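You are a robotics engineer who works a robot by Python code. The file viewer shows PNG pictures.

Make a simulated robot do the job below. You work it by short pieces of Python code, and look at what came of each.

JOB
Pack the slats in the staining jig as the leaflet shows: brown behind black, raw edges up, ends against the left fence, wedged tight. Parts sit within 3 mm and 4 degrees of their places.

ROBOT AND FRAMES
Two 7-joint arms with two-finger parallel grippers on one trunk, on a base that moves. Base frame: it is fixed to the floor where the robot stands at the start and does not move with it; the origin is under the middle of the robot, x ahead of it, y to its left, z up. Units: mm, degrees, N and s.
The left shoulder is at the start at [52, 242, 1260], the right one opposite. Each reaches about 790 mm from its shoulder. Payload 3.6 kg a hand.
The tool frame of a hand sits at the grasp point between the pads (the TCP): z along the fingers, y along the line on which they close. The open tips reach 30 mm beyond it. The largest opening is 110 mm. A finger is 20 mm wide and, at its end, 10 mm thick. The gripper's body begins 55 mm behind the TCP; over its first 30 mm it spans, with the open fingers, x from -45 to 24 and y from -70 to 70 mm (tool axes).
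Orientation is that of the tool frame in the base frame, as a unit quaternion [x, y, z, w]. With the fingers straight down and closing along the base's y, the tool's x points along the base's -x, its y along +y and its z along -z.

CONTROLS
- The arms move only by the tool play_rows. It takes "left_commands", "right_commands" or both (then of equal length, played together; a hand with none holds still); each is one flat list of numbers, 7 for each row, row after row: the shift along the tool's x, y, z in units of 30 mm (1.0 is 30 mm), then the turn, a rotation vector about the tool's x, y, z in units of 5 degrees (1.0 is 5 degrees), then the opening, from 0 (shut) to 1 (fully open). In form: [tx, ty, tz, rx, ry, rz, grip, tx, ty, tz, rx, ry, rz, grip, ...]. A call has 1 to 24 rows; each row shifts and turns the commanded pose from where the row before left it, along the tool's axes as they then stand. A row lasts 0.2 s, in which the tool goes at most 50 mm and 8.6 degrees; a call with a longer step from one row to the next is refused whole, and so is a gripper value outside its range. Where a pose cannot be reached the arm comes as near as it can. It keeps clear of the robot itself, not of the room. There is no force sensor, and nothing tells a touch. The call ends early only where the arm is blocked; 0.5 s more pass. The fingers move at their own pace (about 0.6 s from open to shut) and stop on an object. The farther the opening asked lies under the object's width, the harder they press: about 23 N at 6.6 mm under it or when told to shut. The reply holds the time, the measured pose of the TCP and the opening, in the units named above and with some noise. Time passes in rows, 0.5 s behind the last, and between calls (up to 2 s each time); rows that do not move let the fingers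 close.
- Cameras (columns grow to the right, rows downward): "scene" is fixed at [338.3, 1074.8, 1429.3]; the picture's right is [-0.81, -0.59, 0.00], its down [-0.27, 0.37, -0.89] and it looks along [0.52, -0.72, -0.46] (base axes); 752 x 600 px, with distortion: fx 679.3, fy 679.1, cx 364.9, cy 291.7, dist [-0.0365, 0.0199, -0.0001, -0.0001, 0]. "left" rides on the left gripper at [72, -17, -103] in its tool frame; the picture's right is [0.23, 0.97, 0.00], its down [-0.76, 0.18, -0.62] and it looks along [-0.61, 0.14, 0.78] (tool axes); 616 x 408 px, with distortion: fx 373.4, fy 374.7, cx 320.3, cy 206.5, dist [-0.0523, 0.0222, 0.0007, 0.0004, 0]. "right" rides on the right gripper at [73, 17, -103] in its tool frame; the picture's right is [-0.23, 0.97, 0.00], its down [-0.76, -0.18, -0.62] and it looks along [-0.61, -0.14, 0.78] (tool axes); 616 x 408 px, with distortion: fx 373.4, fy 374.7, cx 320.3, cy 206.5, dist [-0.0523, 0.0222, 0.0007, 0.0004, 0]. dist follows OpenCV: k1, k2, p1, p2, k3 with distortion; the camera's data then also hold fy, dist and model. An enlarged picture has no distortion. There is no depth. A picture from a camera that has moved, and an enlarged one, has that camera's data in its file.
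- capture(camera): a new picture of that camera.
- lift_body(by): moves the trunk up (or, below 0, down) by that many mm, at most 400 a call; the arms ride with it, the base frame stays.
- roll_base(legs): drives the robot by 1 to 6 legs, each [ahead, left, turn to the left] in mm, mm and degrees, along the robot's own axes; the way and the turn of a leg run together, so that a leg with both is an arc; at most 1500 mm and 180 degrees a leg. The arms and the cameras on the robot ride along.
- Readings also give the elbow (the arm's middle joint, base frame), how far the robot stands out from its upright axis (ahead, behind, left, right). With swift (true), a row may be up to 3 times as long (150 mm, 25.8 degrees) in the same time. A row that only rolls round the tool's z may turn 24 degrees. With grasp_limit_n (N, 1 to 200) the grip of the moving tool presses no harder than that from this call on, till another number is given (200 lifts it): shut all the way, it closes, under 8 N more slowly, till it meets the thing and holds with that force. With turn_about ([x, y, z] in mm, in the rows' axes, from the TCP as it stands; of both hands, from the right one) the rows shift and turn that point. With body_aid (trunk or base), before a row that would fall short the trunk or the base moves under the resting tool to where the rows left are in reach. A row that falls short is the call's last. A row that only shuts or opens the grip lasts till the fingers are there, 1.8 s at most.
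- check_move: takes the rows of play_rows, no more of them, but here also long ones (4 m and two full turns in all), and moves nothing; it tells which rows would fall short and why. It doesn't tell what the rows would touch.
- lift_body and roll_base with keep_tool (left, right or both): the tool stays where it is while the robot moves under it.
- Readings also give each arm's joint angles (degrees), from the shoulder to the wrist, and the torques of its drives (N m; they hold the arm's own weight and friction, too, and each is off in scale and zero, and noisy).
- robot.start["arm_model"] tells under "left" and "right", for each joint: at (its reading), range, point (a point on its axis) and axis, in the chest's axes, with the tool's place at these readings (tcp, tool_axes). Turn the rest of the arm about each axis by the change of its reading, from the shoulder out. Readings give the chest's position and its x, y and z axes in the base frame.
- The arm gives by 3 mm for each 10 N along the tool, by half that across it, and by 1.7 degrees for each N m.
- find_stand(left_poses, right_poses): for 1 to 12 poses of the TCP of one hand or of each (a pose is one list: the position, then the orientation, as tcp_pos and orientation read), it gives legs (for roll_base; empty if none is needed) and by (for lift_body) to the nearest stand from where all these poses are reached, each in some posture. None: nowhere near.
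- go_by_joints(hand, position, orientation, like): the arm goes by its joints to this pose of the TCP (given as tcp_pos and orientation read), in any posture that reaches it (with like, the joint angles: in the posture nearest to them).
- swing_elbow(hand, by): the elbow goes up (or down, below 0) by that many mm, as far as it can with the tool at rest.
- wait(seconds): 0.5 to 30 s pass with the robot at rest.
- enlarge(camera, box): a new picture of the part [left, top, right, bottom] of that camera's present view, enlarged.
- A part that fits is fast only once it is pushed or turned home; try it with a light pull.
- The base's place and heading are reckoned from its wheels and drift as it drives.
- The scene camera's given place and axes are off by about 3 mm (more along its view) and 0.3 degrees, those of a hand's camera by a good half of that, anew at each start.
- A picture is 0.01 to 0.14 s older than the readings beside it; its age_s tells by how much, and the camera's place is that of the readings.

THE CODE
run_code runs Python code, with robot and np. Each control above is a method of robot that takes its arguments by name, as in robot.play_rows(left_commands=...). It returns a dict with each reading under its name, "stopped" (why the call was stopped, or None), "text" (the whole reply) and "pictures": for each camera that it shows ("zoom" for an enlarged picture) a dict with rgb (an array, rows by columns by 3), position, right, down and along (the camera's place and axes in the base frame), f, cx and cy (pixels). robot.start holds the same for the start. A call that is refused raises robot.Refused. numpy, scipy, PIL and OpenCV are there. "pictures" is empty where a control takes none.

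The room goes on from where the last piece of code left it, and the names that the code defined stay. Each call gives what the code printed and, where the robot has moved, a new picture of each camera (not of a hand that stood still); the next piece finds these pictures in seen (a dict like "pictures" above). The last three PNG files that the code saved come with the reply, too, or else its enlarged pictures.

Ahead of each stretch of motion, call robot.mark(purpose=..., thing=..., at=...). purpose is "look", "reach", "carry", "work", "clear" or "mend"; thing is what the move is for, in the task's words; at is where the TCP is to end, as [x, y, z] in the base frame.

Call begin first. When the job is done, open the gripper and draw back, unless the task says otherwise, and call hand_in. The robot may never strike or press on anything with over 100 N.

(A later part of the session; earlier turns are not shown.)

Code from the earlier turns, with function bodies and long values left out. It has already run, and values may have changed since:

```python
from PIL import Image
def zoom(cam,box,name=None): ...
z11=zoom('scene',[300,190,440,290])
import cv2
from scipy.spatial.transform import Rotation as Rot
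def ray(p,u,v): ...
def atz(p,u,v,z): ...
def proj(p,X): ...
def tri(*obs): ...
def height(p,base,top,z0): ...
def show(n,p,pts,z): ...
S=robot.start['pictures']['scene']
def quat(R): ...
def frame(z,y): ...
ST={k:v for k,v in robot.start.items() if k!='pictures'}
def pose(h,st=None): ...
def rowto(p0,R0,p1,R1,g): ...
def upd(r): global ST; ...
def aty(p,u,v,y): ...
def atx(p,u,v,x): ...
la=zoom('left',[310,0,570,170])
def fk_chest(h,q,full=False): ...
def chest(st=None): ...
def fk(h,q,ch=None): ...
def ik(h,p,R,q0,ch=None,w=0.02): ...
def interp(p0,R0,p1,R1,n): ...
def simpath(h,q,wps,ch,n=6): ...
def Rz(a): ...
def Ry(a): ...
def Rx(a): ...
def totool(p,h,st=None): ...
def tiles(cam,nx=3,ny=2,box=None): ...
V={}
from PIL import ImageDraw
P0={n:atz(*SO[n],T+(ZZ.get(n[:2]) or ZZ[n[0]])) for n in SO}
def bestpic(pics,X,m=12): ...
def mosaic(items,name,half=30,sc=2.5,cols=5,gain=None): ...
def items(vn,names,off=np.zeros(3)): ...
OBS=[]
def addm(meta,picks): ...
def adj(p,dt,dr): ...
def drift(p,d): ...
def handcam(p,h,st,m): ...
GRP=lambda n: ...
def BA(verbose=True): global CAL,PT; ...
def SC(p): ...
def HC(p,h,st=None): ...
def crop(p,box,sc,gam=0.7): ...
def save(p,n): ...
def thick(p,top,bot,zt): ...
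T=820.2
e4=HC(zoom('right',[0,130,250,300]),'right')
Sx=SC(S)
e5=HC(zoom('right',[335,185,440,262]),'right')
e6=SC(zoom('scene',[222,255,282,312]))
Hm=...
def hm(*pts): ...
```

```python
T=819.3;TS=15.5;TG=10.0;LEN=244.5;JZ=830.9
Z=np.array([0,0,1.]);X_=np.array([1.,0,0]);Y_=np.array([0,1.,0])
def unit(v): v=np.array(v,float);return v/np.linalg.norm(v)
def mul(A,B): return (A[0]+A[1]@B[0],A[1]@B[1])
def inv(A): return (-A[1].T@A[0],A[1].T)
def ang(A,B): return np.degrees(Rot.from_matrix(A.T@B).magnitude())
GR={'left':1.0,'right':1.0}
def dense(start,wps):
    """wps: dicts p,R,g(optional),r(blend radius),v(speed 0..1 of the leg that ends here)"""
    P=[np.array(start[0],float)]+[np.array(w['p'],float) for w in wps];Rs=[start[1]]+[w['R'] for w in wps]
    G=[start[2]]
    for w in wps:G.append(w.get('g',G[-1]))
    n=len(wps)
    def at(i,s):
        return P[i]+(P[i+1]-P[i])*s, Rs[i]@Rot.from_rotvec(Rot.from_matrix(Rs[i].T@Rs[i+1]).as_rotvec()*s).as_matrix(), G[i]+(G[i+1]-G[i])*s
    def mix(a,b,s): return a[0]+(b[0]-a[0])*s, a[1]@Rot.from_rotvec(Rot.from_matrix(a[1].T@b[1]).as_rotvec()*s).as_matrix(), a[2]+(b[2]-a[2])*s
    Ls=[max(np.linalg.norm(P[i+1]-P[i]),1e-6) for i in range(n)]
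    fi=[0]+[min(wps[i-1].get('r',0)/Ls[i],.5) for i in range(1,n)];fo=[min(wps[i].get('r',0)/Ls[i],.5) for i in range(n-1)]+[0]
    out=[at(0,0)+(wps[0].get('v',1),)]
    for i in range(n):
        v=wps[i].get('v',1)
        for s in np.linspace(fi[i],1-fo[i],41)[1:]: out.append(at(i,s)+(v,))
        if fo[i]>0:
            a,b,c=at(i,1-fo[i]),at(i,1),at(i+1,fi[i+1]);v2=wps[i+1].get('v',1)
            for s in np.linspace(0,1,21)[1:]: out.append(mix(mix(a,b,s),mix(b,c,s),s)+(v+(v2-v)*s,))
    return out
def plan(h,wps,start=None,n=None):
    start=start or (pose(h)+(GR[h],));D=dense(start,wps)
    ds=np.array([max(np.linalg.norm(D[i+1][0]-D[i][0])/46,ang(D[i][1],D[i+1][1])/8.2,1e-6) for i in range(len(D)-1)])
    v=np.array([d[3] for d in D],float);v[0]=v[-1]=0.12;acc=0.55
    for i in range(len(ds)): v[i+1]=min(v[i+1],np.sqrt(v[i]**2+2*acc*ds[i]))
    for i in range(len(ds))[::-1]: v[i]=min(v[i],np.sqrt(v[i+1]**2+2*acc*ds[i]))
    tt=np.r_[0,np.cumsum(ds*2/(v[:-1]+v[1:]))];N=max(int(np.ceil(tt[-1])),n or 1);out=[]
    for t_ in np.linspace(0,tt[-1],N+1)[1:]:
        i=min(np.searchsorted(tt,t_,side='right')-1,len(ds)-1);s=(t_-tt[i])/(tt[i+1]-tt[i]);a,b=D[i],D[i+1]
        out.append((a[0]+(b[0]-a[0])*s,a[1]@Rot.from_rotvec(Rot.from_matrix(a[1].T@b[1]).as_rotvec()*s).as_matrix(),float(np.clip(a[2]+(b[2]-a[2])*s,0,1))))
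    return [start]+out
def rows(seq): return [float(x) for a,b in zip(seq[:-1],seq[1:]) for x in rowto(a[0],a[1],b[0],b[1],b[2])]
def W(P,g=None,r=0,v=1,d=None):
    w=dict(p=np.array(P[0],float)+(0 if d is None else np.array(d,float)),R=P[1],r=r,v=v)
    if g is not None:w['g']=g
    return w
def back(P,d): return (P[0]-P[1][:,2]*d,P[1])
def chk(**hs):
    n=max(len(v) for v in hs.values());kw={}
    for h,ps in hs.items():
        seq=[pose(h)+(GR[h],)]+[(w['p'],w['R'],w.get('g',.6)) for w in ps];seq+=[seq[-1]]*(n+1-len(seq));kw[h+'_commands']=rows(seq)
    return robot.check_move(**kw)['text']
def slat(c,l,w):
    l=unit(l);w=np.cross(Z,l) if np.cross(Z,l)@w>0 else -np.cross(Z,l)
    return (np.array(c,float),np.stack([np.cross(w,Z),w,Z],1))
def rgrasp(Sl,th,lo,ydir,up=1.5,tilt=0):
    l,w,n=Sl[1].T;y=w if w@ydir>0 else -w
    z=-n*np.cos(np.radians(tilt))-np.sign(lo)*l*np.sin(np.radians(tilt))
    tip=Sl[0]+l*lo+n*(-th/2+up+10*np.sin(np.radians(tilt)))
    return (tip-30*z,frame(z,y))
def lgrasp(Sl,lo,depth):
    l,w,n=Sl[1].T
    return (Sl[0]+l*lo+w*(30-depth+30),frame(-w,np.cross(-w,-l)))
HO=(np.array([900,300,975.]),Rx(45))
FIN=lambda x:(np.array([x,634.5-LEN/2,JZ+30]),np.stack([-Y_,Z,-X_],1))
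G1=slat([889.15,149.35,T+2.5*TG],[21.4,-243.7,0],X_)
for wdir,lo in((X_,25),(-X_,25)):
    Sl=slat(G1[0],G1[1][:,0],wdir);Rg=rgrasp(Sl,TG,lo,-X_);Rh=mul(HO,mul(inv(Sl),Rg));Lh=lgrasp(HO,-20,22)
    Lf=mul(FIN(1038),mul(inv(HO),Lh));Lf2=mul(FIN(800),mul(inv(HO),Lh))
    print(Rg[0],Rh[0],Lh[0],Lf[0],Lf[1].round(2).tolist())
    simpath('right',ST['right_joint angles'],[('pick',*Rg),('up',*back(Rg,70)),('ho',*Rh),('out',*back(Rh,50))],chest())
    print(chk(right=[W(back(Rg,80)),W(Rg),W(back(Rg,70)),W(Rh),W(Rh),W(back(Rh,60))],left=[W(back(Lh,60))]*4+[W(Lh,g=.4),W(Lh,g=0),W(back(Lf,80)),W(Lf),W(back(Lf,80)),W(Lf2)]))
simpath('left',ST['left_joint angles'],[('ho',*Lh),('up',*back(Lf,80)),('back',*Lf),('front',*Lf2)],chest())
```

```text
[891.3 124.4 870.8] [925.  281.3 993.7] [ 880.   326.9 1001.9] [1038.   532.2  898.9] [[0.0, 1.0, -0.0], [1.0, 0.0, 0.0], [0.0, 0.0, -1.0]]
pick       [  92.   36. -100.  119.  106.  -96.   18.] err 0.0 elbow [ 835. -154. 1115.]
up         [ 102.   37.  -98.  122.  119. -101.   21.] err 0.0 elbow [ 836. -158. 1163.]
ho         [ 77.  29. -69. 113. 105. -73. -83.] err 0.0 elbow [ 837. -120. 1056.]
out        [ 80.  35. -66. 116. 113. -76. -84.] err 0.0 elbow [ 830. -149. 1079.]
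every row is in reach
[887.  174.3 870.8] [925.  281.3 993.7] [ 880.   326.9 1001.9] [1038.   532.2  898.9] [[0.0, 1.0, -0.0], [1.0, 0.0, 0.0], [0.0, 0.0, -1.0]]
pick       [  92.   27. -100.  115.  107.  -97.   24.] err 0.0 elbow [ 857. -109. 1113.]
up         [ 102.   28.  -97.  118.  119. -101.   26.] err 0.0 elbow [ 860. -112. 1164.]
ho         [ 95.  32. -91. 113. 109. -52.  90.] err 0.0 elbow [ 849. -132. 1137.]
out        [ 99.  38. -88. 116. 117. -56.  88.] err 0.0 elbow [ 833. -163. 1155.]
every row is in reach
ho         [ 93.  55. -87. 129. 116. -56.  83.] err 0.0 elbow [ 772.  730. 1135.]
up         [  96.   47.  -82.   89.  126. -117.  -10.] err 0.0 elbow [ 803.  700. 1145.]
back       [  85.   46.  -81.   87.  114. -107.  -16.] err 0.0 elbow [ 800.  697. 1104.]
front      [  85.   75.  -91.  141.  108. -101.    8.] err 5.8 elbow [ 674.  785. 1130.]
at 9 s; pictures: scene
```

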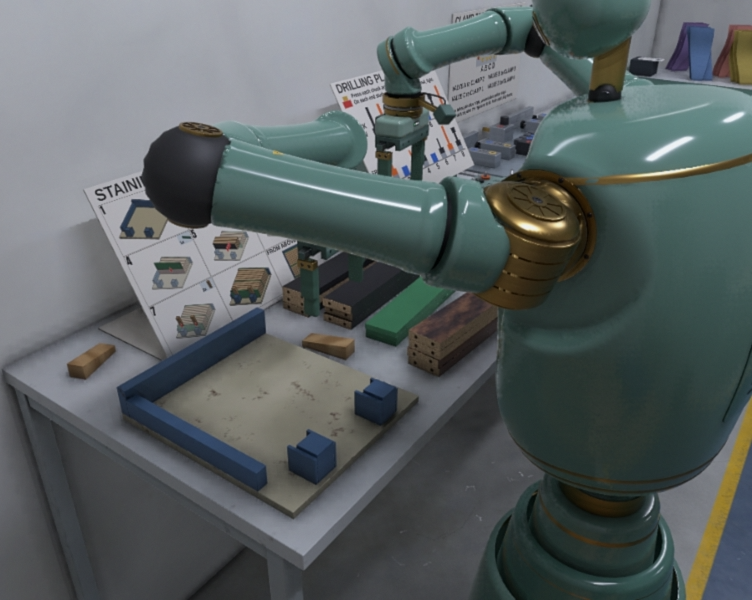

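```python
def run(limit=None,lag=None,quiet=False,**hs):
    """hs: hand -> planned sequence; lag: hand -> rows of waiting first"""
    seqs={h:[s[0]]*(1+(lag or {}).get(h,0))+s[1:] for h,s in hs.items()};n=max(len(s) for s in seqs.values())
    for h in seqs: seqs[h]=seqs[h]+[seqs[h][-1]]*(n-len(seqs[h]))
    k=int(np.ceil((n-1)/24));step=int(np.ceil((n-1)/k));i=0
    while i<n-1:
        kw={h+'_commands':rows(s[i:i+step+1]) for h,s in seqs.items()}
        c=robot.check_move(**kw)['text']
        if c!='every row is in reach': raise RuntimeError(c)
        if limit: kw['grasp_limit_n']=limit
        r=upd(robot.play_rows(**kw));i+=step
        for h,s in seqs.items(): GR[h]=s[min(i,n-1)][2]
        if r['stopped']: print(r['text']);raise RuntimeError('stopped')
    for h,s in seqs.items():
        p,R=pose(h)
        if not quiet: print(h,n-1,'rows',p,'err',p-s[-1][0],'ang %.2f'%ang(R,s[-1][1]),'gap',ST[h+'_finger_gap'],'q',np.round(ST[h+'_joint angles']).astype(int).tolist(),'elb',np.round(ST[h+'_elbow']).astype(int).tolist())
    return r
def go(h,wps,**k): return run(**{h:plan(h,wps)},**k)
def mark(pu,th,at): robot.mark(purpose=pu,thing=th,at=[float(round(x,1)) for x in at])
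def boxpts(Sl,th,L=LEN,Wd=60):
    return np.array([Sl[0]+Sl[1]@np.array([a*L/2,b*Wd/2,c*th/2]) for c in(1,-1) for a,b in((1,1),(1,-1),(-1,-1),(-1,1))])
def overlay(p,segs,name,pts=()):
    im=Image.fromarray((255*(p['rgb']/255.)**0.75).astype(np.uint8));d=ImageDraw.Draw(im)
    for A,B in segs:
        X=np.linspace(A,B,int(np.linalg.norm(np.array(A)-B)/3)+2);X=X[(X-p['position'])@p['along']>30]
        if len(X):
            for u,v in proj(p,X): d.rectangle([u-.5,v-.5,u+.5,v+.5],fill=(255,0,0))
    for X in pts:
        u,v=proj(p,X)[0];d.ellipse([u-2,v-2,u+2,v+2],outline=(255,255,0))
    im.save(name)
def topsegs(Sl,th,**k): B=boxpts(Sl,th,**k);return [(B[i],B[(i+1)%4]) for i in range(4)]
Rg=rgrasp(G1,TG,25,-X_,up=2)
mark('reach','green board',back(Rg,110)[0])
go('right',[W(back(Rg,110),g=74/110)])
```

```text
right 13 rows [890.8 125.  981.8] err [-0.5  0.6  0.5] ang 0.30 gap 74.3 q [104, 38, -92, 122, 128, -108, 24] elb [838, -163, 1176]
at 12 s; pictures: scene, right
```

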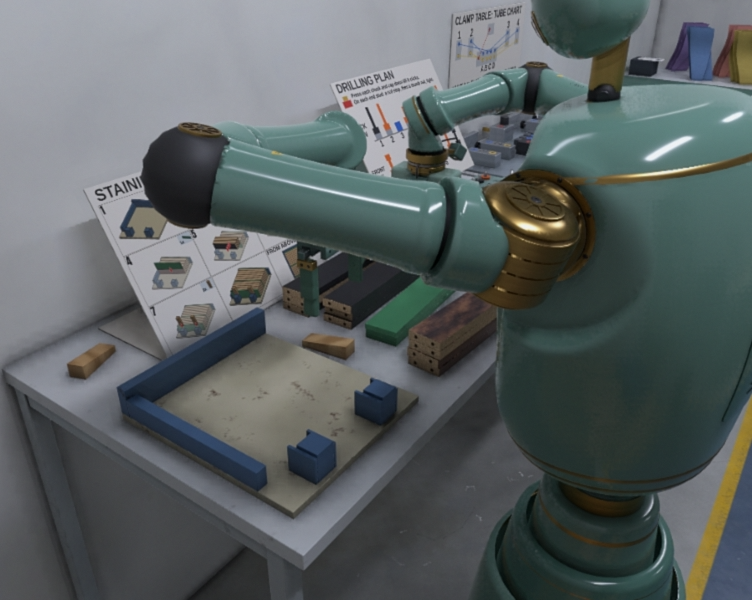

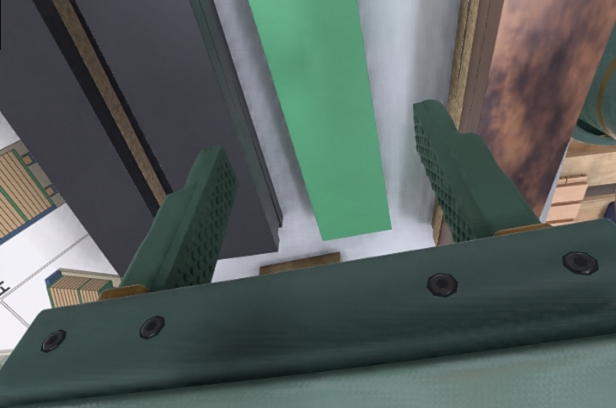

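```python
V['R3']=dict(h='right',st=dict(ST),pics=[zoom('right',[240,195,410,290]),seen['right']])
P0.update({k:v for k,v in PT.items() if k!='Ffr'})
OBS=[o for o in OBS if o[1]!='Ffr']
overlay(HC(V['R3']['pics'][0],'right'),topsegs(G1,TG),'a.png',[PT[n] for n in('K2nl','Wnr','Wfr','Gfl','Gnl')])
m1=mosaic(items('R3',['Gfl','Gnl','K2nl','Wnr','Wfr']),'b.png')
```

```text
at 12 s; pictures: a.png, b.png
```

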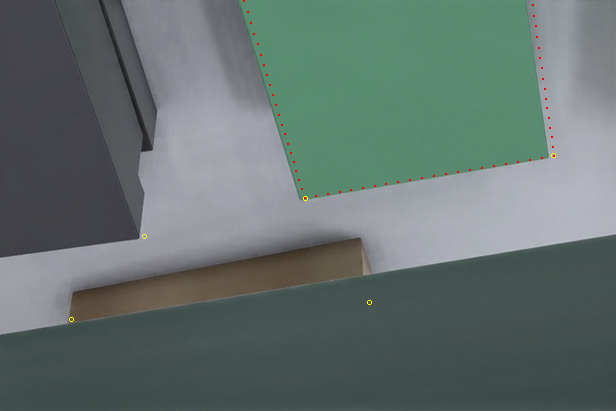

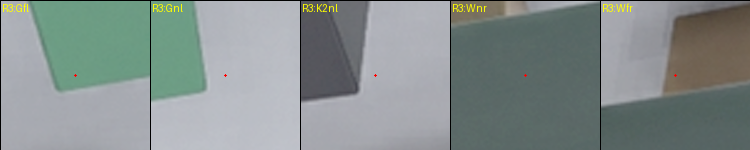

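```python
zp=V['R3']['pics'][0]
OBS+=[('R3','Gfl',zp,300,200),('R3','Gnl',zp,548.5,157),('R3','K2nl',zp,139,238.5)]
BA()
gz=PT['Gfl'][2];c=np.mean([PT[n] for n in('Gfl','Gfr','Gnl','Gnr')],0);print(c,np.linalg.norm(PT['Gfl']-PT['Gnl']),np.linalg.norm(PT['Gfl']-PT['Gfr']))
G1=slat(c-Z*TG/2,PT['Gfr']-PT['Gfl'],X_)
Rg=rgrasp(G1,TG,25,-X_,up=2)
mark('reach','green board',Rg[0])
go('right',[W(back(Rg,30)),W(Rg,v=.35)])
zq=HC(zoom('right',[190,60,460,250]),'right');overlay(zq,topsegs(G1,TG),'a.png')
save(SC(zoom('scene',[385,262,465,326])),'b.png')
```

```text
rms 0.38 []
{'S': array([-1.13, -1.56,  1.13,  0.24,  0.13, -0.24]), 'right': array([ 0.43,  0.7 ,  0.23, -0.13,  0.02,  0.02]), 'left': array([-2.35,  0.22,  0.11, -0.12,  0.08, -0.09]), 'd0': array([-5.82,  0.47,  0.24]), 'd1': array([-0.63, -0.35,  0.  ]), 'L1': array([ 0.01,  0.02,  0.1 ,  0.02,  0.02, -0.  ]), 'L2': array([ 0.11,  0.01, -0.11,  0.01,  0.01,  0.03]), 'R0': array([ 0.02,  0.04,  0.03,  0.02, -0.01,  0.01]), 'R1': array([-0.  , -0.03,  0.16,  0.02, -0.01, -0.01]), 'R2': array([-0.05, -0.  , -0.19, -0.01,  0.03, -0.01]), 'R3': array([-0.05, -0.  , -0.03, -0.  ,  0.02, -0.  ])}
{'A': (np.float64(881.4), np.float64(1.8)), 'B': (np.float64(881.9), np.float64(1.9)), 'G': (np.float64(849.6), np.float64(1.7)), 'J': (np.float64(831.3), np.float64(1.7)), 'K1': (np.float64(866.2), np.float64(1.8)), 'K2': (np.float64(866.1), np.float64(1.7)), 'L': (np.float64(862.3), np.float64(1.6)), 'Wf': (np.float64(831.6), np.float64(1.7)), 'Wn': (np.float64(845.0), np.float64(1.7))}
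[889.7 149.9 849.6] 59.70976782080818 244.41507120131453
right 5 rows [891.7 124.4 870.8] err [-0.2 -0.6 -0.8] ang 0.29 gap 74.3 q [87, 37, -95, 119, 107, -101, 20] elb [830, -158, 1099]
at 14 s; pictures: scene, right, a.png, b.png
```

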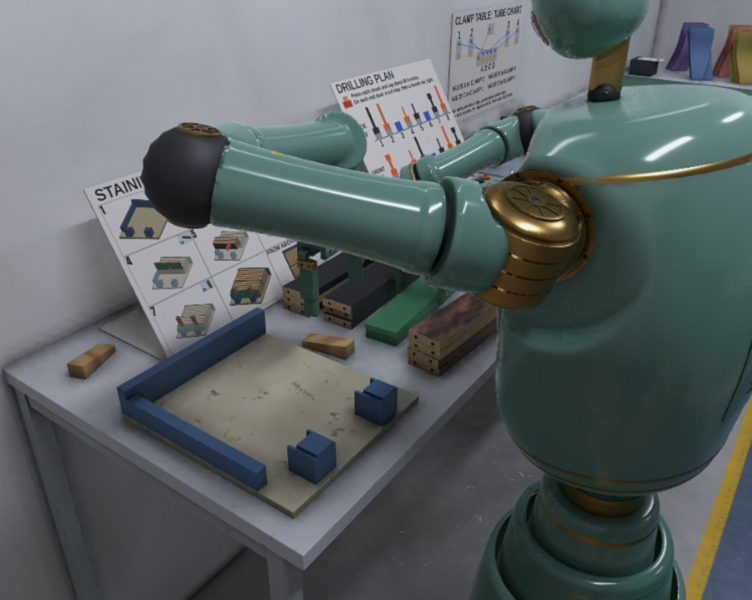

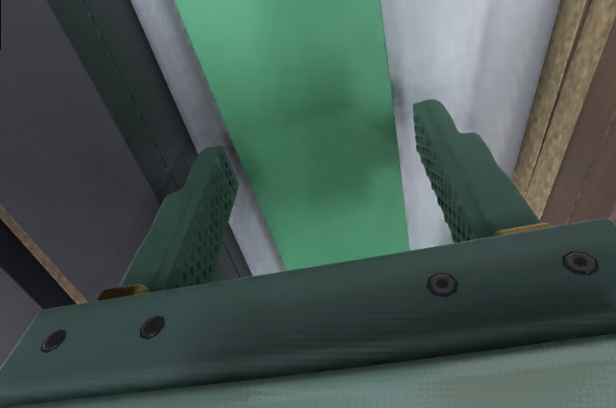

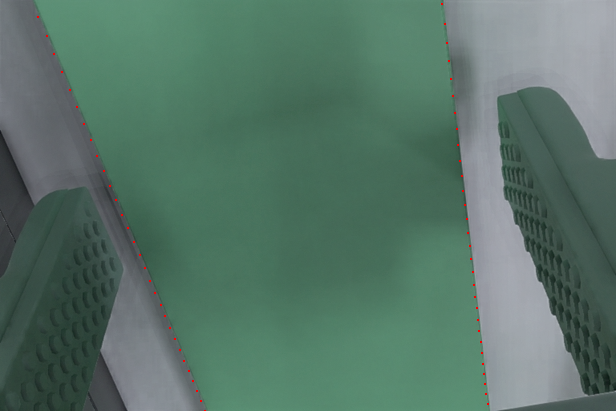

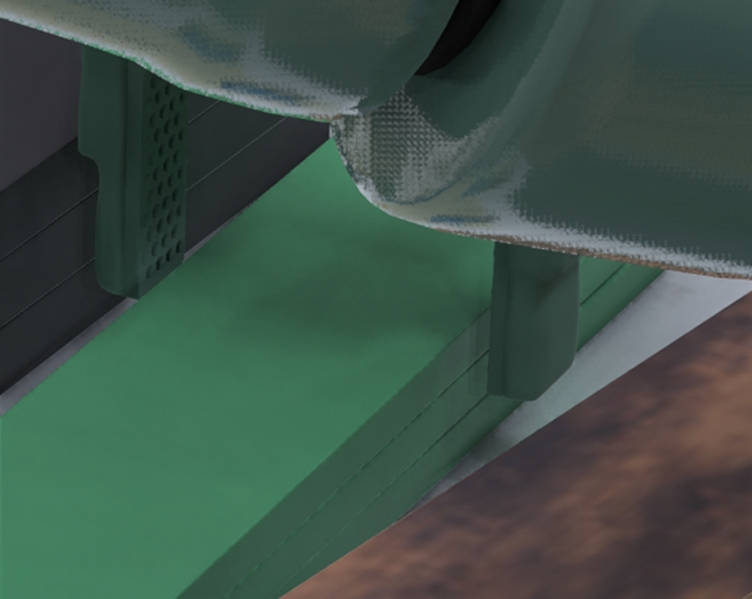

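```python
sq=SC(zoom('scene',[385,262,465,326]));p,R=pose('right');g=ST['right_finger_gap']/2
for xy in[(-10,g),(-10,-g)]:
    print(proj(sq,p+R@np.array([*xy,30])))
A=p+R@np.array([-9.5,g,29]);print('tip corner',A,aty(sq,488,393,A[1]),atx(sq,488,393,A[0]))
B=boxpts(G1,TG)
for uv in[(300,484),(300,533),(300,583)]:
    o,d=ray(sq,*uv);n=G1[1][:,1];s=((G1[0]-30*n-o)@n)/(d@n);print('near side lines z',o+s*d)
zt=totool(zq,'right')
for uv in[(38,0),(205,410),(441,0),(487,410)]: print(atz(zt,*uv,p[2]-849.6),end=' ')
```

```text
[[484.  392.9]]
[[143.3 301.2]]
tip corner [853.8 130.4 841.9] [853.1 130.4 840.9] [853.8 129.3 840.2]
near side lines z [855.7 194.7 849.5]
near side lines z [855.8 193.9 838.6]
near side lines z [855.8 193.  827.4]
[ 45.4 -29.2  21.2] [-43.2 -30.6  21.2] [31.6 29.7 21.2] [-57.3  29.2  21.2]
at 14 s; pictures: 084_zoom.png
```

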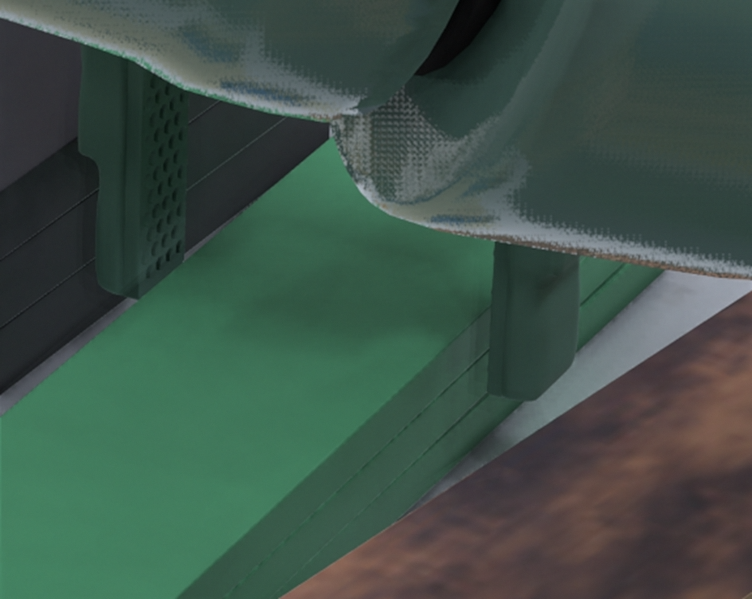

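```python
def bx(lo,hi,P=None):
    lo=np.array(lo,float);hi=np.array(hi,float);P=P or (np.zeros(3),np.eye(3));return (P[0]+P[1]@((lo+hi)/2),P[1],np.abs(hi-lo)/2)
def sbox(Sl,th): return (Sl[0],Sl[1],np.array([LEN/2,30,th/2]))
_E=[]
for ax in range(3):
    for a in(-1,1):
        for b in(-1,1):
            for s in np.linspace(-1,1,17): v=[a,b];v.insert(ax,s);_E.append(v)
_E=np.array(_E)
def sd(B,X):
    q=np.abs((X-B[0])@B[1])-B[2];return np.linalg.norm(np.maximum(q,0),axis=1)+np.minimum(q.max(1),0)
def bdist(A,B):
    far=np.linalg.norm(A[0]-B[0])-np.linalg.norm(A[2])-np.linalg.norm(B[2])
    if far>40: return far
    return min(sd(B,A[0]+(_E*A[2])@A[1].T).min(),sd(A,B[0]+(_E*B[2])@B[1].T).min())
def hand(h,P,g):
    s=-17 if h=='left' else 17;o={}
    for k in(1,-1):
        o['tip%+d'%k]=bx([-10,k*g/2,2],[10,k*(g/2+10),30],P);o['fing%+d'%k]=bx([-10,k*g/2,-55],[10,k*(g/2+15),2],P)
    o['body']=bx([-45,-70,-85],[24,70,-55],P);o['up']=bx([-48,-65,-140],[48,65,-85],P);o['wrist']=bx([-50,-50,-240],[50,50,-140],P)
    o['cam']=bx([55,s-24,-140],[108,s+24,-88],P);return o
def tiltbox(x0,z0,x1,z1,y0,y1):
    d=np.array([x1-x0,0,z1-z0]);L=np.linalg.norm(d);d=d/L;R=np.stack([d,Y_,np.cross(d,Y_)],1)
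    return (np.array([(x0+x1)/2,(y0+y1)/2,(z0+z1)/2]),R,np.array([L/2,abs(y1-y0)/2,3]))
ENV=dict(table=bx([700,-600,770],[1330,690,T]),jig=bx([738,372,T],[1059,653,JZ]),backf=bx([1043,372,JZ],[1059,653,876]),leftf=bx([794,634.5,JZ],[1043,653,862]),
 postR=bx([744,420,JZ],[789,463,876]),postL=bx([744,560,JZ],[789,603,876]),leaflet=tiltbox(1135,T,1285,1082,62,515),drill=tiltbox(1124,887,1269,1150,-500,-98),
 plate=bx([937,-500,T],[1078,-68,T+13]),block=bx([972,-150,T],[1045,-70,868]),stud=bx([1003,-115,T],[1015,-103,899]),head=bx([950,-450,T],[1078,-145,915]),
 stand=bx([1118,-500,T],[1290,-93,T+10]),tray=bx([745,-480,T],[895,-35,875]),drills=bx([760,-480,T],[880,-105,945]),w1=bx([892,317,T],[982,358,845]),chest=bx([450,80,700],[680,420,1300]))
def stack(a,b,c,d,n,th,top):
    P=np.array([PT[k] for k in(a,b,c,d)]);S_=slat(P.mean(0),P[1]-P[0],X_ if abs((P[1]-P[0])[1])>100 else Y_)
    return [(np.r_[S_[0][:2],T+th*(n-i-.5)],S_[1]) for i in range(n)]
PARTS={}
for g_,n,th in(('G',3,TG),('A',4,TS),('K1',3,TS),('K2',3,TS)):
    for i,s in enumerate(stack(g_+'fl',g_+'fr',g_+'nl',g_+'nr',n,th,0)): PARTS[g_+'abcd'[i]]=(s,th)
for i,s in enumerate(stack('Bnl','Bfl','Bnr','Bfr',4,TS,0)): PARTS['B'+'abcd'[i]]=(s,TS)
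HELD={'left':None,'right':None}   # (slat pose in tool, thickness, gap when shut)
def clear(lag=None,lim=12,skip=(),**hs):
    seqs={h:[pose(h)+(GR[h],)] for h in('left','right')}
    for h,s in hs.items(): seqs[h]=[s[0]]*(1+(lag or {}).get(h,0))+s[1:]
    n=max(len(s) for s in seqs.values());best={}
    env={**ENV,**{k:sbox(*v) for k,v in PARTS.items()}}
    for i in range(1,n):
        O={}
        for h,s in seqs.items():
            p,R,g=s[min(i,len(s)-1)];O[h]=hand(h,(p,R),max(g*110,HELD[h][2] if HELD[h] else 0))
            if HELD[h]: O[h]['load']=sbox(mul((p,R),HELD[h][0]),HELD[h][1])
        prs=[((h[0]+'.'+a,b),A,B) for h in hs for a,A in O[h].items() for b,B in env.items()]+[(('l.'+a,'r.'+b),A,B) for a,A in O['left'].items() for b,B in O['right'].items()]
        for k,A,B in prs:
            if k[1] in skip: continue
            d=bdist(A,B)
            if d<lim and d<best.get(k,(1e9,))[0]: best[k]=(round(float(d),1),i)
    print('rows',n-1,'near:',{a+'/'+b:v for (a,b),v in sorted(best.items(),key=lambda x:x[1])})
def grip(h,g,limit=None):
    kw={h+'_commands':[0,0,0,0,0,0,g]}
    if limit: kw['grasp_limit_n']=limit
    r=upd(robot.play_rows(**kw));GR[h]=g;print(h,'gap',r[h+'_finger_gap'],pose(h)[0]);return r
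grip('right',0)
def took(names,Sl,th):
    P=pose('right');rel=mul(inv(P),Sl);rel[0][1]=0
    HELD['right']=(rel,th,60)
    for n in names: PARTS.pop(n,None)
took(['Ga'],G1,TG)
def to_ho(lo,depth,lift=70):
    rel,th,_=HELD['right'];Rh=mul(HO,inv(rel));Lh=lgrasp(HO,lo,depth);P=pose('right')
    sr=plan('right',[W(P,d=[0,0,12],v=.4),W(P,d=[0,0,lift],r=40),W(Rh)]);return Rh,Lh,sr
Rh,Lh,sr=to_ho(-20,12.5)
sl=plan('left',[W(back(Lh,55),g=(TG+26)/110)])
clear(right=sr,left=sl)
```

```text
right gap 59.5 [892.3 124.8 872.4]
rows 15 near: {}
at 15 s; pictures: scene, right
```

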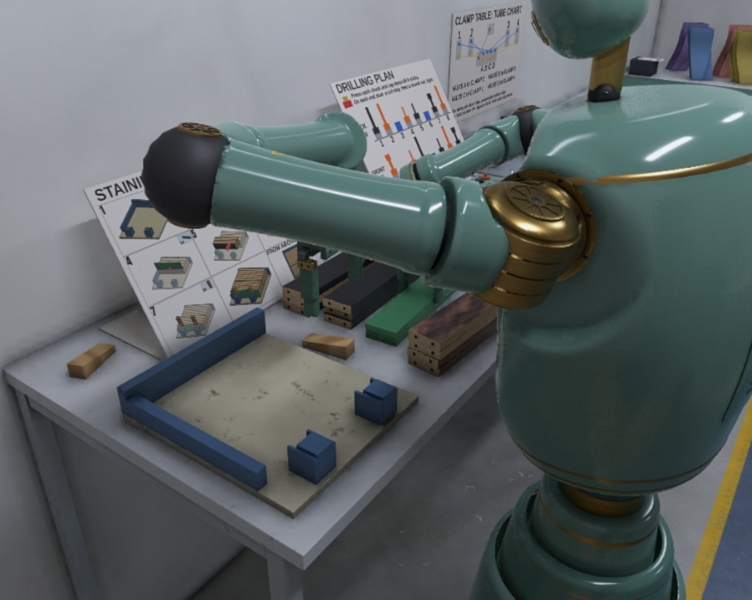

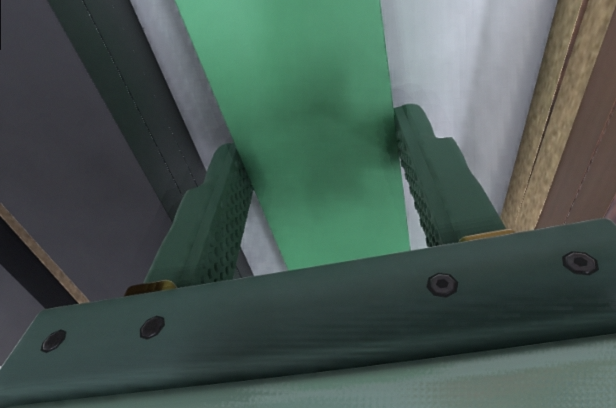

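```python
r=robot.capture(camera='right');print([k for k in r])
mark('carry','green board',Rh[0])
run(right=sr,left=sl)
def heldpose(h): return mul(pose(h),HELD[h][0])
def boxsegs(Sl,th):
    B=boxpts(Sl,th);return [(B[i+k],B[(i+1)%4+k]) for i in range(4) for k in(0,4)]
overlay(HC(zoom('left',[130,20,520,280]),'left'),boxsegs(heldpose('right'),TG),'a.png')
```

```text
['stopped', 'text', 'taken', 'pictures']
right 15 rows [925.6 279.2 994.9] err [ 0.3 -1.1  0.2] ang 0.17 gap 59.5 q [72, 28, -63, 113, 104, -79, -81] elb [834, -115, 1038]
left 15 rows [ 877.6  372.7 1047.7] err [-2.4  0.2  0.2] ang 0.37 gap 35.8 q [99, 64, -84, 130, 130, -63, 77] elb [732, 760, 1156]
at 19 s; pictures: scene, right, left, a.png
```

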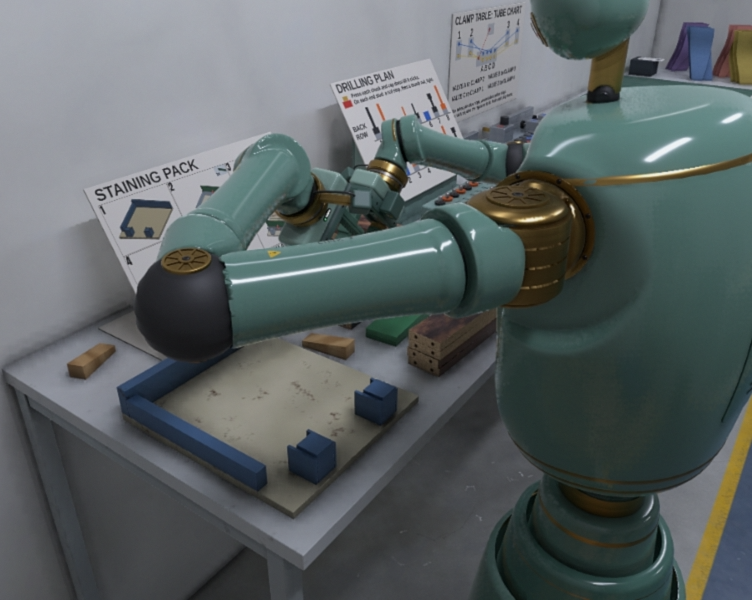

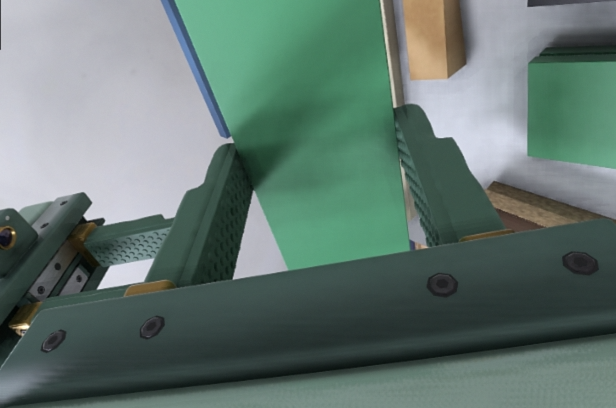

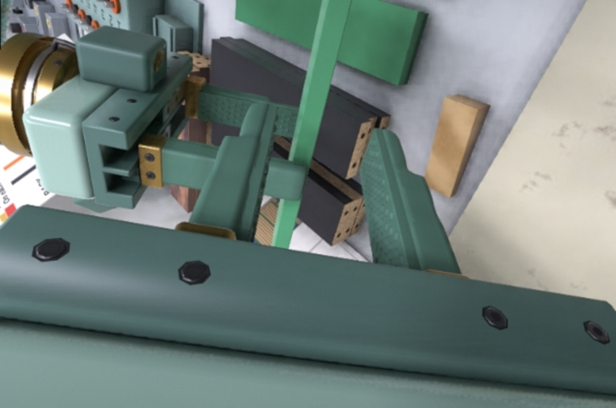

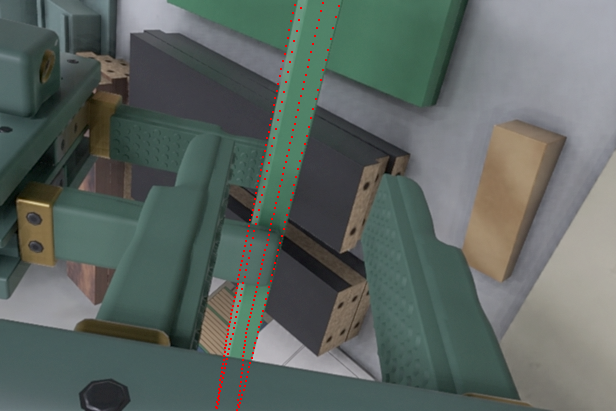

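```python
with np.printoptions(precision=2):
    print(np.array([robot.capture(camera='left')['pictures']['left']['position'] for _ in range(4)]),seen['left']['position'])
    for h in('left','right'): print(fk(h,ST[h+'_joint angles'])[0],pose(h)[0])
print(ST['chest position'],ST['chest axes'],ST['robot x, y, heading'])
V['L4']=dict(h='left',st=dict(ST),pics=[zoom('left',[320,80,500,250]),zoom('left',[190,20,330,110]),seen['left']])
V['R4']=dict(h='right',st=dict(ST),pics=[zoom('right',[390,0,560,110]),zoom('right',[470,130,616,230]),seen['right']])
m1=mosaic(items('L4',['Wnl','Wnr','Wfl','Wfr','K2nl','K2fl','K1nl','K1fl','K2nr'])+items('R4',['Wnl','Wnr','Afl','K2nl']),'a.png')
```

```text
[[ 804.6  433.9 1129.9]
 [ 804.6  433.9 1129.9]
 [ 804.6  433.9 1129.9]
 [ 804.6  433.9 1129.9]] [ 804.6  433.9 1129.9]
[ 876.91  371.89 1047.62] [ 877.6  372.7 1047.7]
[925.31 278.63 995.78] [925.6 279.2 994.9]
[552.4, 248.7, 1161.7] [[0.9851, 0.0005, -0.1722], [-0.0005, 1.0, -0.0001], [0.1722, 0.0002, 0.9851]] [488.5, 245.9, 0.1]
at 19 s; pictures: a.png
```

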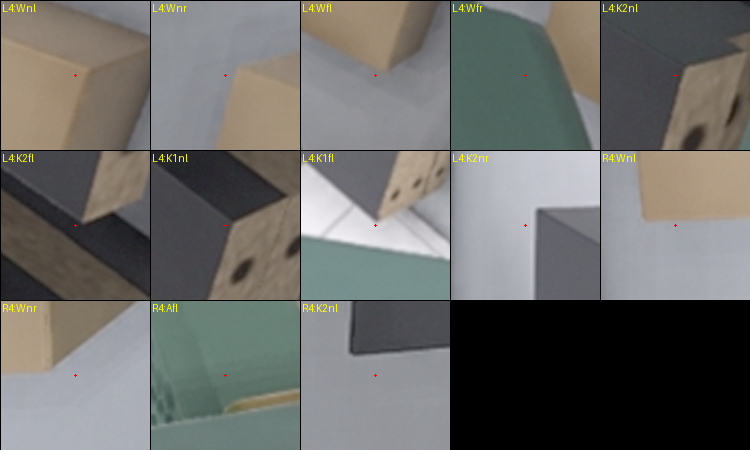

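```python
addm(m1,{**{'L4:'+k:v for k,v in dict(Wnl=(88,70),Wnr=(238,68),Wfl=(387,71),K2nl=(684,68),K2fl=(82,223),K1nl=(232,222),K1fl=(378,220),K2nr=(538,209)).items()},**{'R4:'+k:v for k,v in dict(Wnl=(644,219),Wnr=(49,371),K2nl=(352,353)).items()}})
BA()
print({n:PT[n] for n in('Jfr','Lni','Jnl','Jnr')})
Sh=heldpose('right');Lh=lgrasp(Sh,-20,12.5)
mark('reach','green board',Lh[0])
sl=plan('left',[W(back(Lh,20)),W(Lh,v=.4)]);clear(left=sl)
run(left=sl)
zl=HC(zoom('left',[220,60,440,260]),'left');overlay(zl,boxsegs(heldpose('right'),TG),'a.png')
```

```text
rms 0.45 [('L4', 'K1fl', array([-0.3,  2.4]))]
{'S': array([-0.71, -2.58,  0.85,  0.27,  0.15, -0.23]), 'right': array([-0.22,  0.03,  0.9 , -0.27,  0.08,  0.08]), 'left': array([-2.7 ,  0.11,  0.57, -0.08,  0.03, -0.04]), 'd0': array([-5.14,  0.71,  0.13]), 'd1': array([-0.23, -0.12, -0.03]), 'L1': array([-0.01,  0.12,  0.02,  0.07,  0.05, -0.01]), 'L2': array([ 0.13,  0.19, -0.15,  0.04,  0.01,  0.05]), 'L4': array([-0.03, -0.14,  0.28, -0.12, -0.05,  0.01]), 'R0': array([ 0.01,  0.06,  0.03,  0.02, -0.01,  0.01]), 'R1': array([ 0.01, -0.12,  0.18, -0.  ,  0.  , -0.  ]), 'R2': array([-0.08,  0.01, -0.17, -0.  ,  0.03, -0.02]), 'R3': array([ 0.12, -0.03,  0.01, -0.  , -0.01, -0.03]), 'R4': array([-0.13, -0.02, -0.21, -0.05, -0.01,  0.01])}
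{'A': (np.float64(880.8), np.float64(1.5)), 'B': (np.float64(881.3), np.float64(1.6)), 'G': (np.float64(849.0), np.float64(1.3)), 'J': (np.float64(831.1), np.float64(1.2)), 'K1': (np.float64(865.6), np.float64(1.3)), 'K2': (np.float64(865.5), np.float64(1.3)), 'L': (np.float64(862.1), np.float64(1.2)), 'Wf': (np.float64(831.3), np.float64(1.2)), 'Wn': (np.float64(844.9), np.float64(1.3))}
{'Jfr': array([1044.2,  374.2,  831.1]), 'Lni': array([795.4, 635.5, 862.1]), 'Jnl': array([739. , 651.5, 831.1]), 'Jnr': array([741.2, 372.6, 831.1])}
rows 3 near: {}
left 3 rows [ 881.2  332.1 1005.9] err [ 0.9 -0.3 -3. ] ang 0.33 gap 35.8 q [94, 56, -87, 129, 118, -56, 82] elb [768, 732, 1141]
at 20 s; pictures: scene, left, a.png
```

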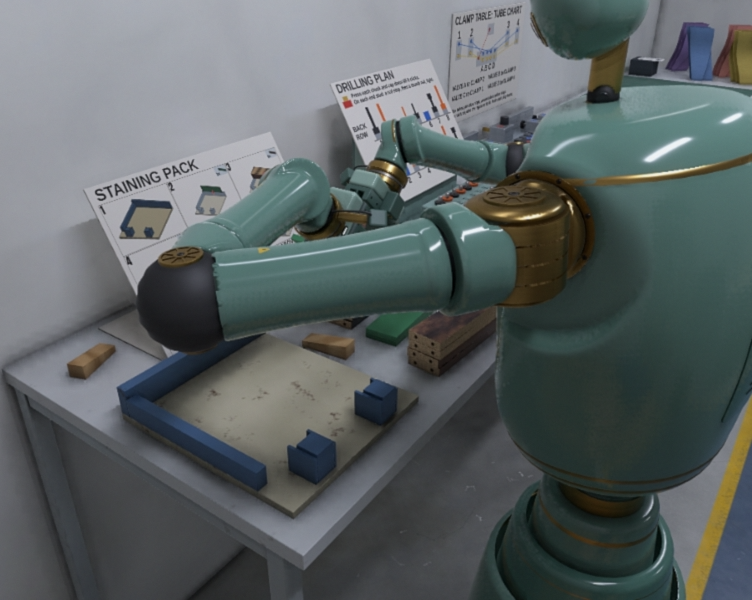

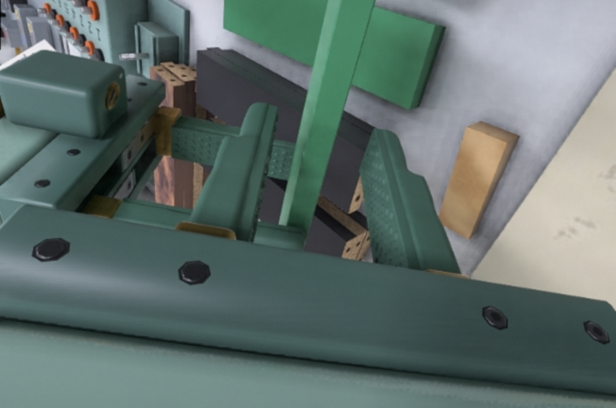

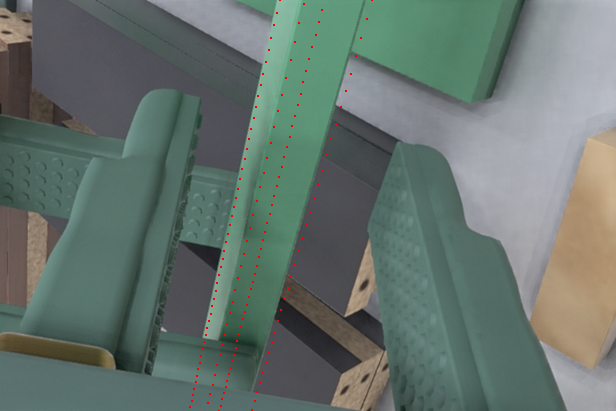

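```python
print(seen['left']['position'],zoom('left',[0,0,50,50])['position'],fk('left',ST['left_joint angles'])[0],ST['chest position'])
for i in range(2):
    r=upd(robot.wait(seconds=0.5));print(pose('left')[0],fk('left',ST['left_joint angles'])[0],pose('right')[0],fk('right',ST['right_joint angles'])[0],ST['chest position'],Lh[0])
Image.fromarray(np.zeros((8,8,3),np.uint8)).save('n.png')
```

```text
[ 809.1  393.6 1092.7] [ 809.1  393.6 1092.7] [ 880.4  331.9 1008.4] [552.4, 248.8, 1161.7]
[ 881.2  332.1 1006.1] [ 880.6  332.4 1008.4] [925.4 279.7 993.8] [925.2 279.2 995.2] [552.4, 248.7, 1161.7] [ 880.3  332.4 1008.9]
[ 881.3  332.2 1006.1] [ 880.7  332.4 1008.4] [925.4 279.7 993.8] [925.3 279.2 995.2] [552.5, 248.7, 1161.7] [ 880.3  332.4 1008.9]
at 21 s; pictures: scene, n.png
```

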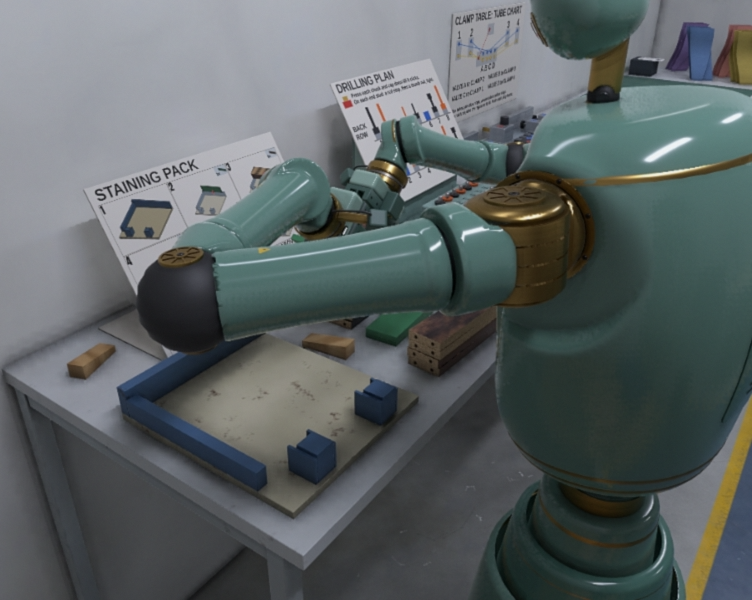

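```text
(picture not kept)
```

```python
def close_at(h,P,limit=None,g=0):
    p,R=pose(h);kw={h+'_commands':[float(x) for x in rowto(p,R,P[0],P[1],GR[h]*0.7+g*0.3)]+[0,0,0,0,0,0,g]}
    if limit:kw['grasp_limit_n']=limit
    r=upd(robot.play_rows(**kw));GR[h]=g;print(h,'gap',r[h+'_finger_gap'],'err',pose(h)[0]-P[0],'ang %.2f'%ang(pose(h)[1],P[1]))
Sh=heldpose('right');Lh=lgrasp(Sh,-20,12.5)
close_at('left',Lh)
print(pose('right')[0],ST['right_finger_gap'])
def handed():
    rel=mul(inv(pose('left')),heldpose('right'));print('in left',rel[0],'ang',np.degrees(Rot.from_matrix(rel[1]@np.array([[-1,0,0],[0,0,-1],[0,-1,0.]]).T).as_rotvec()))
    rel[0][1]=0;HELD['left']=(rel,HELD['right'][1],HELD['right'][1]);HELD['right']=None
handed()
zl=HC(zoom('left',[220,60,440,260]),'left');overlay(zl,boxsegs(heldpose('left'),TG),'a.png')
```

```text
left gap 9.4 err [-0.2 -0.3  1.2] ang 0.31
[924.9 280.  994. ] 59.5
in left [-19.3   0.9  47.8] ang [ 0.1  0.4 -0.2]
at 22 s; pictures: scene, left, a.png
```

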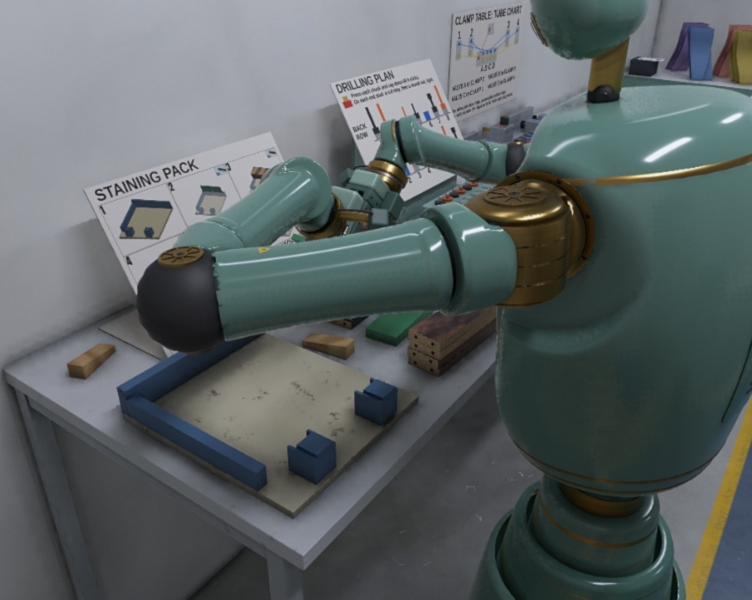

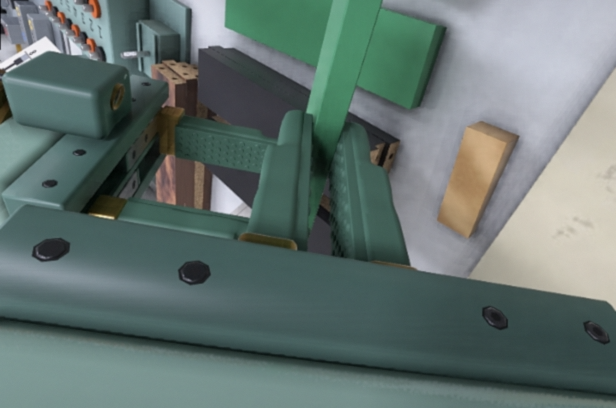

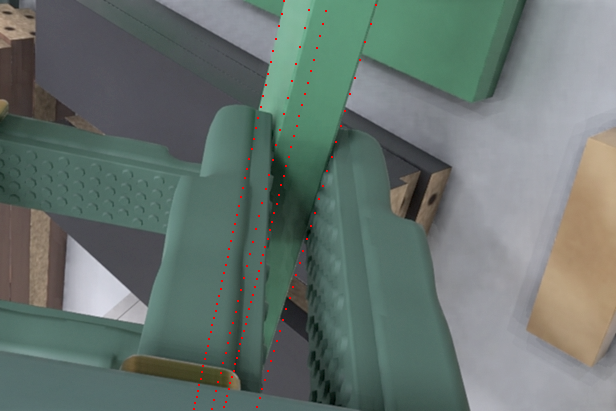

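```python
def rebuild():
    for g_,n,th in(('G',3,TG),('A',4,TS),('K1',3,TS),('K2',3,TS)):
        for i,s in enumerate(stack(g_+'fl',g_+'fr',g_+'nl',g_+'nr',n,th,0)):
            if g_+'abcd'[i] in PARTS: PARTS[g_+'abcd'[i]]=(s,th)
    for i,s in enumerate(stack('Bnl','Bfl','Bnr','Bfr',4,TS,0)):
        if 'B'+'abcd'[i] in PARTS: PARTS['B'+'abcd'[i]]=(s,TS)
T=819.1;JZ=831.1;rebuild()
JR=Rz(0.4);JO=np.array([1042.4,637.2,JZ])   # inner corner of the two fences
def jig(d,yo=0,h=0):
    "slat standing with its middle plane d in front of the back fence"
    return (JO+JR@np.array([-d,-LEN/2-yo,30+h]),JR@np.stack([-Y_,Z,-X_],1))
def Lat(Sl): return mul(Sl,inv(HELD['left'][0]))
def bundle(names,wdir):
    c=np.mean([PARTS[n][0][0] for n in names],0);return slat(c,PARTS[names[0]][0][1][:,0],wdir),sum(PARTS[n][1] for n in names)
SA,thA=bundle(['Aa','Ab'],-X_);RgA=rgrasp(SA,thA,-25,-X_,up=2.5)
Pr=pose('right');Pl=pose('left');Lpre=Lat(jig(12,4,62))
sr=plan('right',[W(back(Pr,35),g=.7,r=25),W(back(RgA,75),g=.68)],start=Pr+(.7,))
sl=plan('left',[W(Pl,d=[10,40,8],r=40),W(Lpre)])
clear(right=sr,left=sl,lag={'left':3},lim=20)
print(RgA[0],chk(right=[W(back(Pr,35)),W(back(RgA,75)),W(RgA)],left=[W(Pl),W(Lpre)]))
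```

```text
rows 17 near: {'l.load/r.tip-1': (12.1, 1), 'l.load/r.tip+1': (12.4, 1), 'r.body/chest': (17.2, 15), 'l.load/backf': (18.1, 17)}
[768.9 149.7 882.6] every row is in reach
at 22 s; pictures: scene
```

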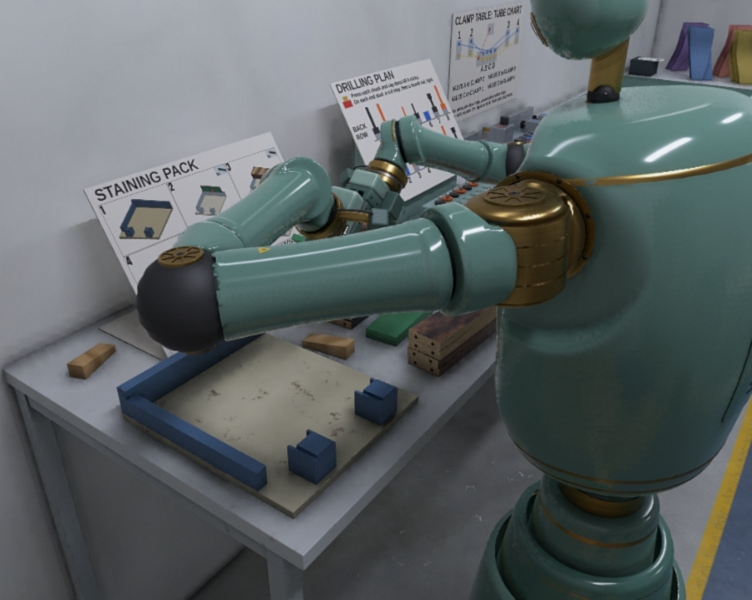

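```python
mark('carry','green board',Lpre[0])
grip('right',.7)
Pr=pose('right');Pl=pose('left')
sr=plan('right',[W(back(Pr,35),g=.7,r=25),W(back(RgA,75),g=.68)])
sl=plan('left',[W(Pl,d=[10,40,8],r=40),W(Lpre)])
run(right=sr,left=sl,lag={'left':3})
def jigsegs():
    f=lambda x,y,z:JO+JR@np.array([x,y,z])
    return [(f(0,0,0),f(0,-263,0)),(f(0,17,45),f(0,-263,45)),(f(16,17,45),f(16,-263,45)),(f(0,0,31),f(-247,0,31)),(f(0,-263,0),f(-303,-263,0))]
zl=HC(zoom('left',[130,0,520,270]),'left');overlay(zl,boxsegs(heldpose('left'),TG)+jigsegs(),'a.png')
zs=SC(zoom('scene',[100,260,300,420]));overlay(zs,boxsegs(heldpose('left'),TG)+jigsegs(),'b.png')
overlay(HC(robot.capture(camera='right')['pictures']['right'],'right'),topsegs(SA,thA),'c.png')
```

```text
right gap 77.6 [925.3 279.5 994.2]
right 17 rows [770.  149.7 958.2] err [1.1 0.  0.6] ang 0.22 gap 75.6 q [105, 30, -98, 143, 120, -100, 58] elb [854, -125, 1184]
left 17 rows [1032.1  529.5  971.2] err [ 0.9 -1.   0.4] ang 0.14 gap 9.4 q [94, 48, -82, 91, 125, -115, -9] elb [798, 703, 1142]
at 27 s; pictures: scene, right, left, a.png, b.png, c.png
```

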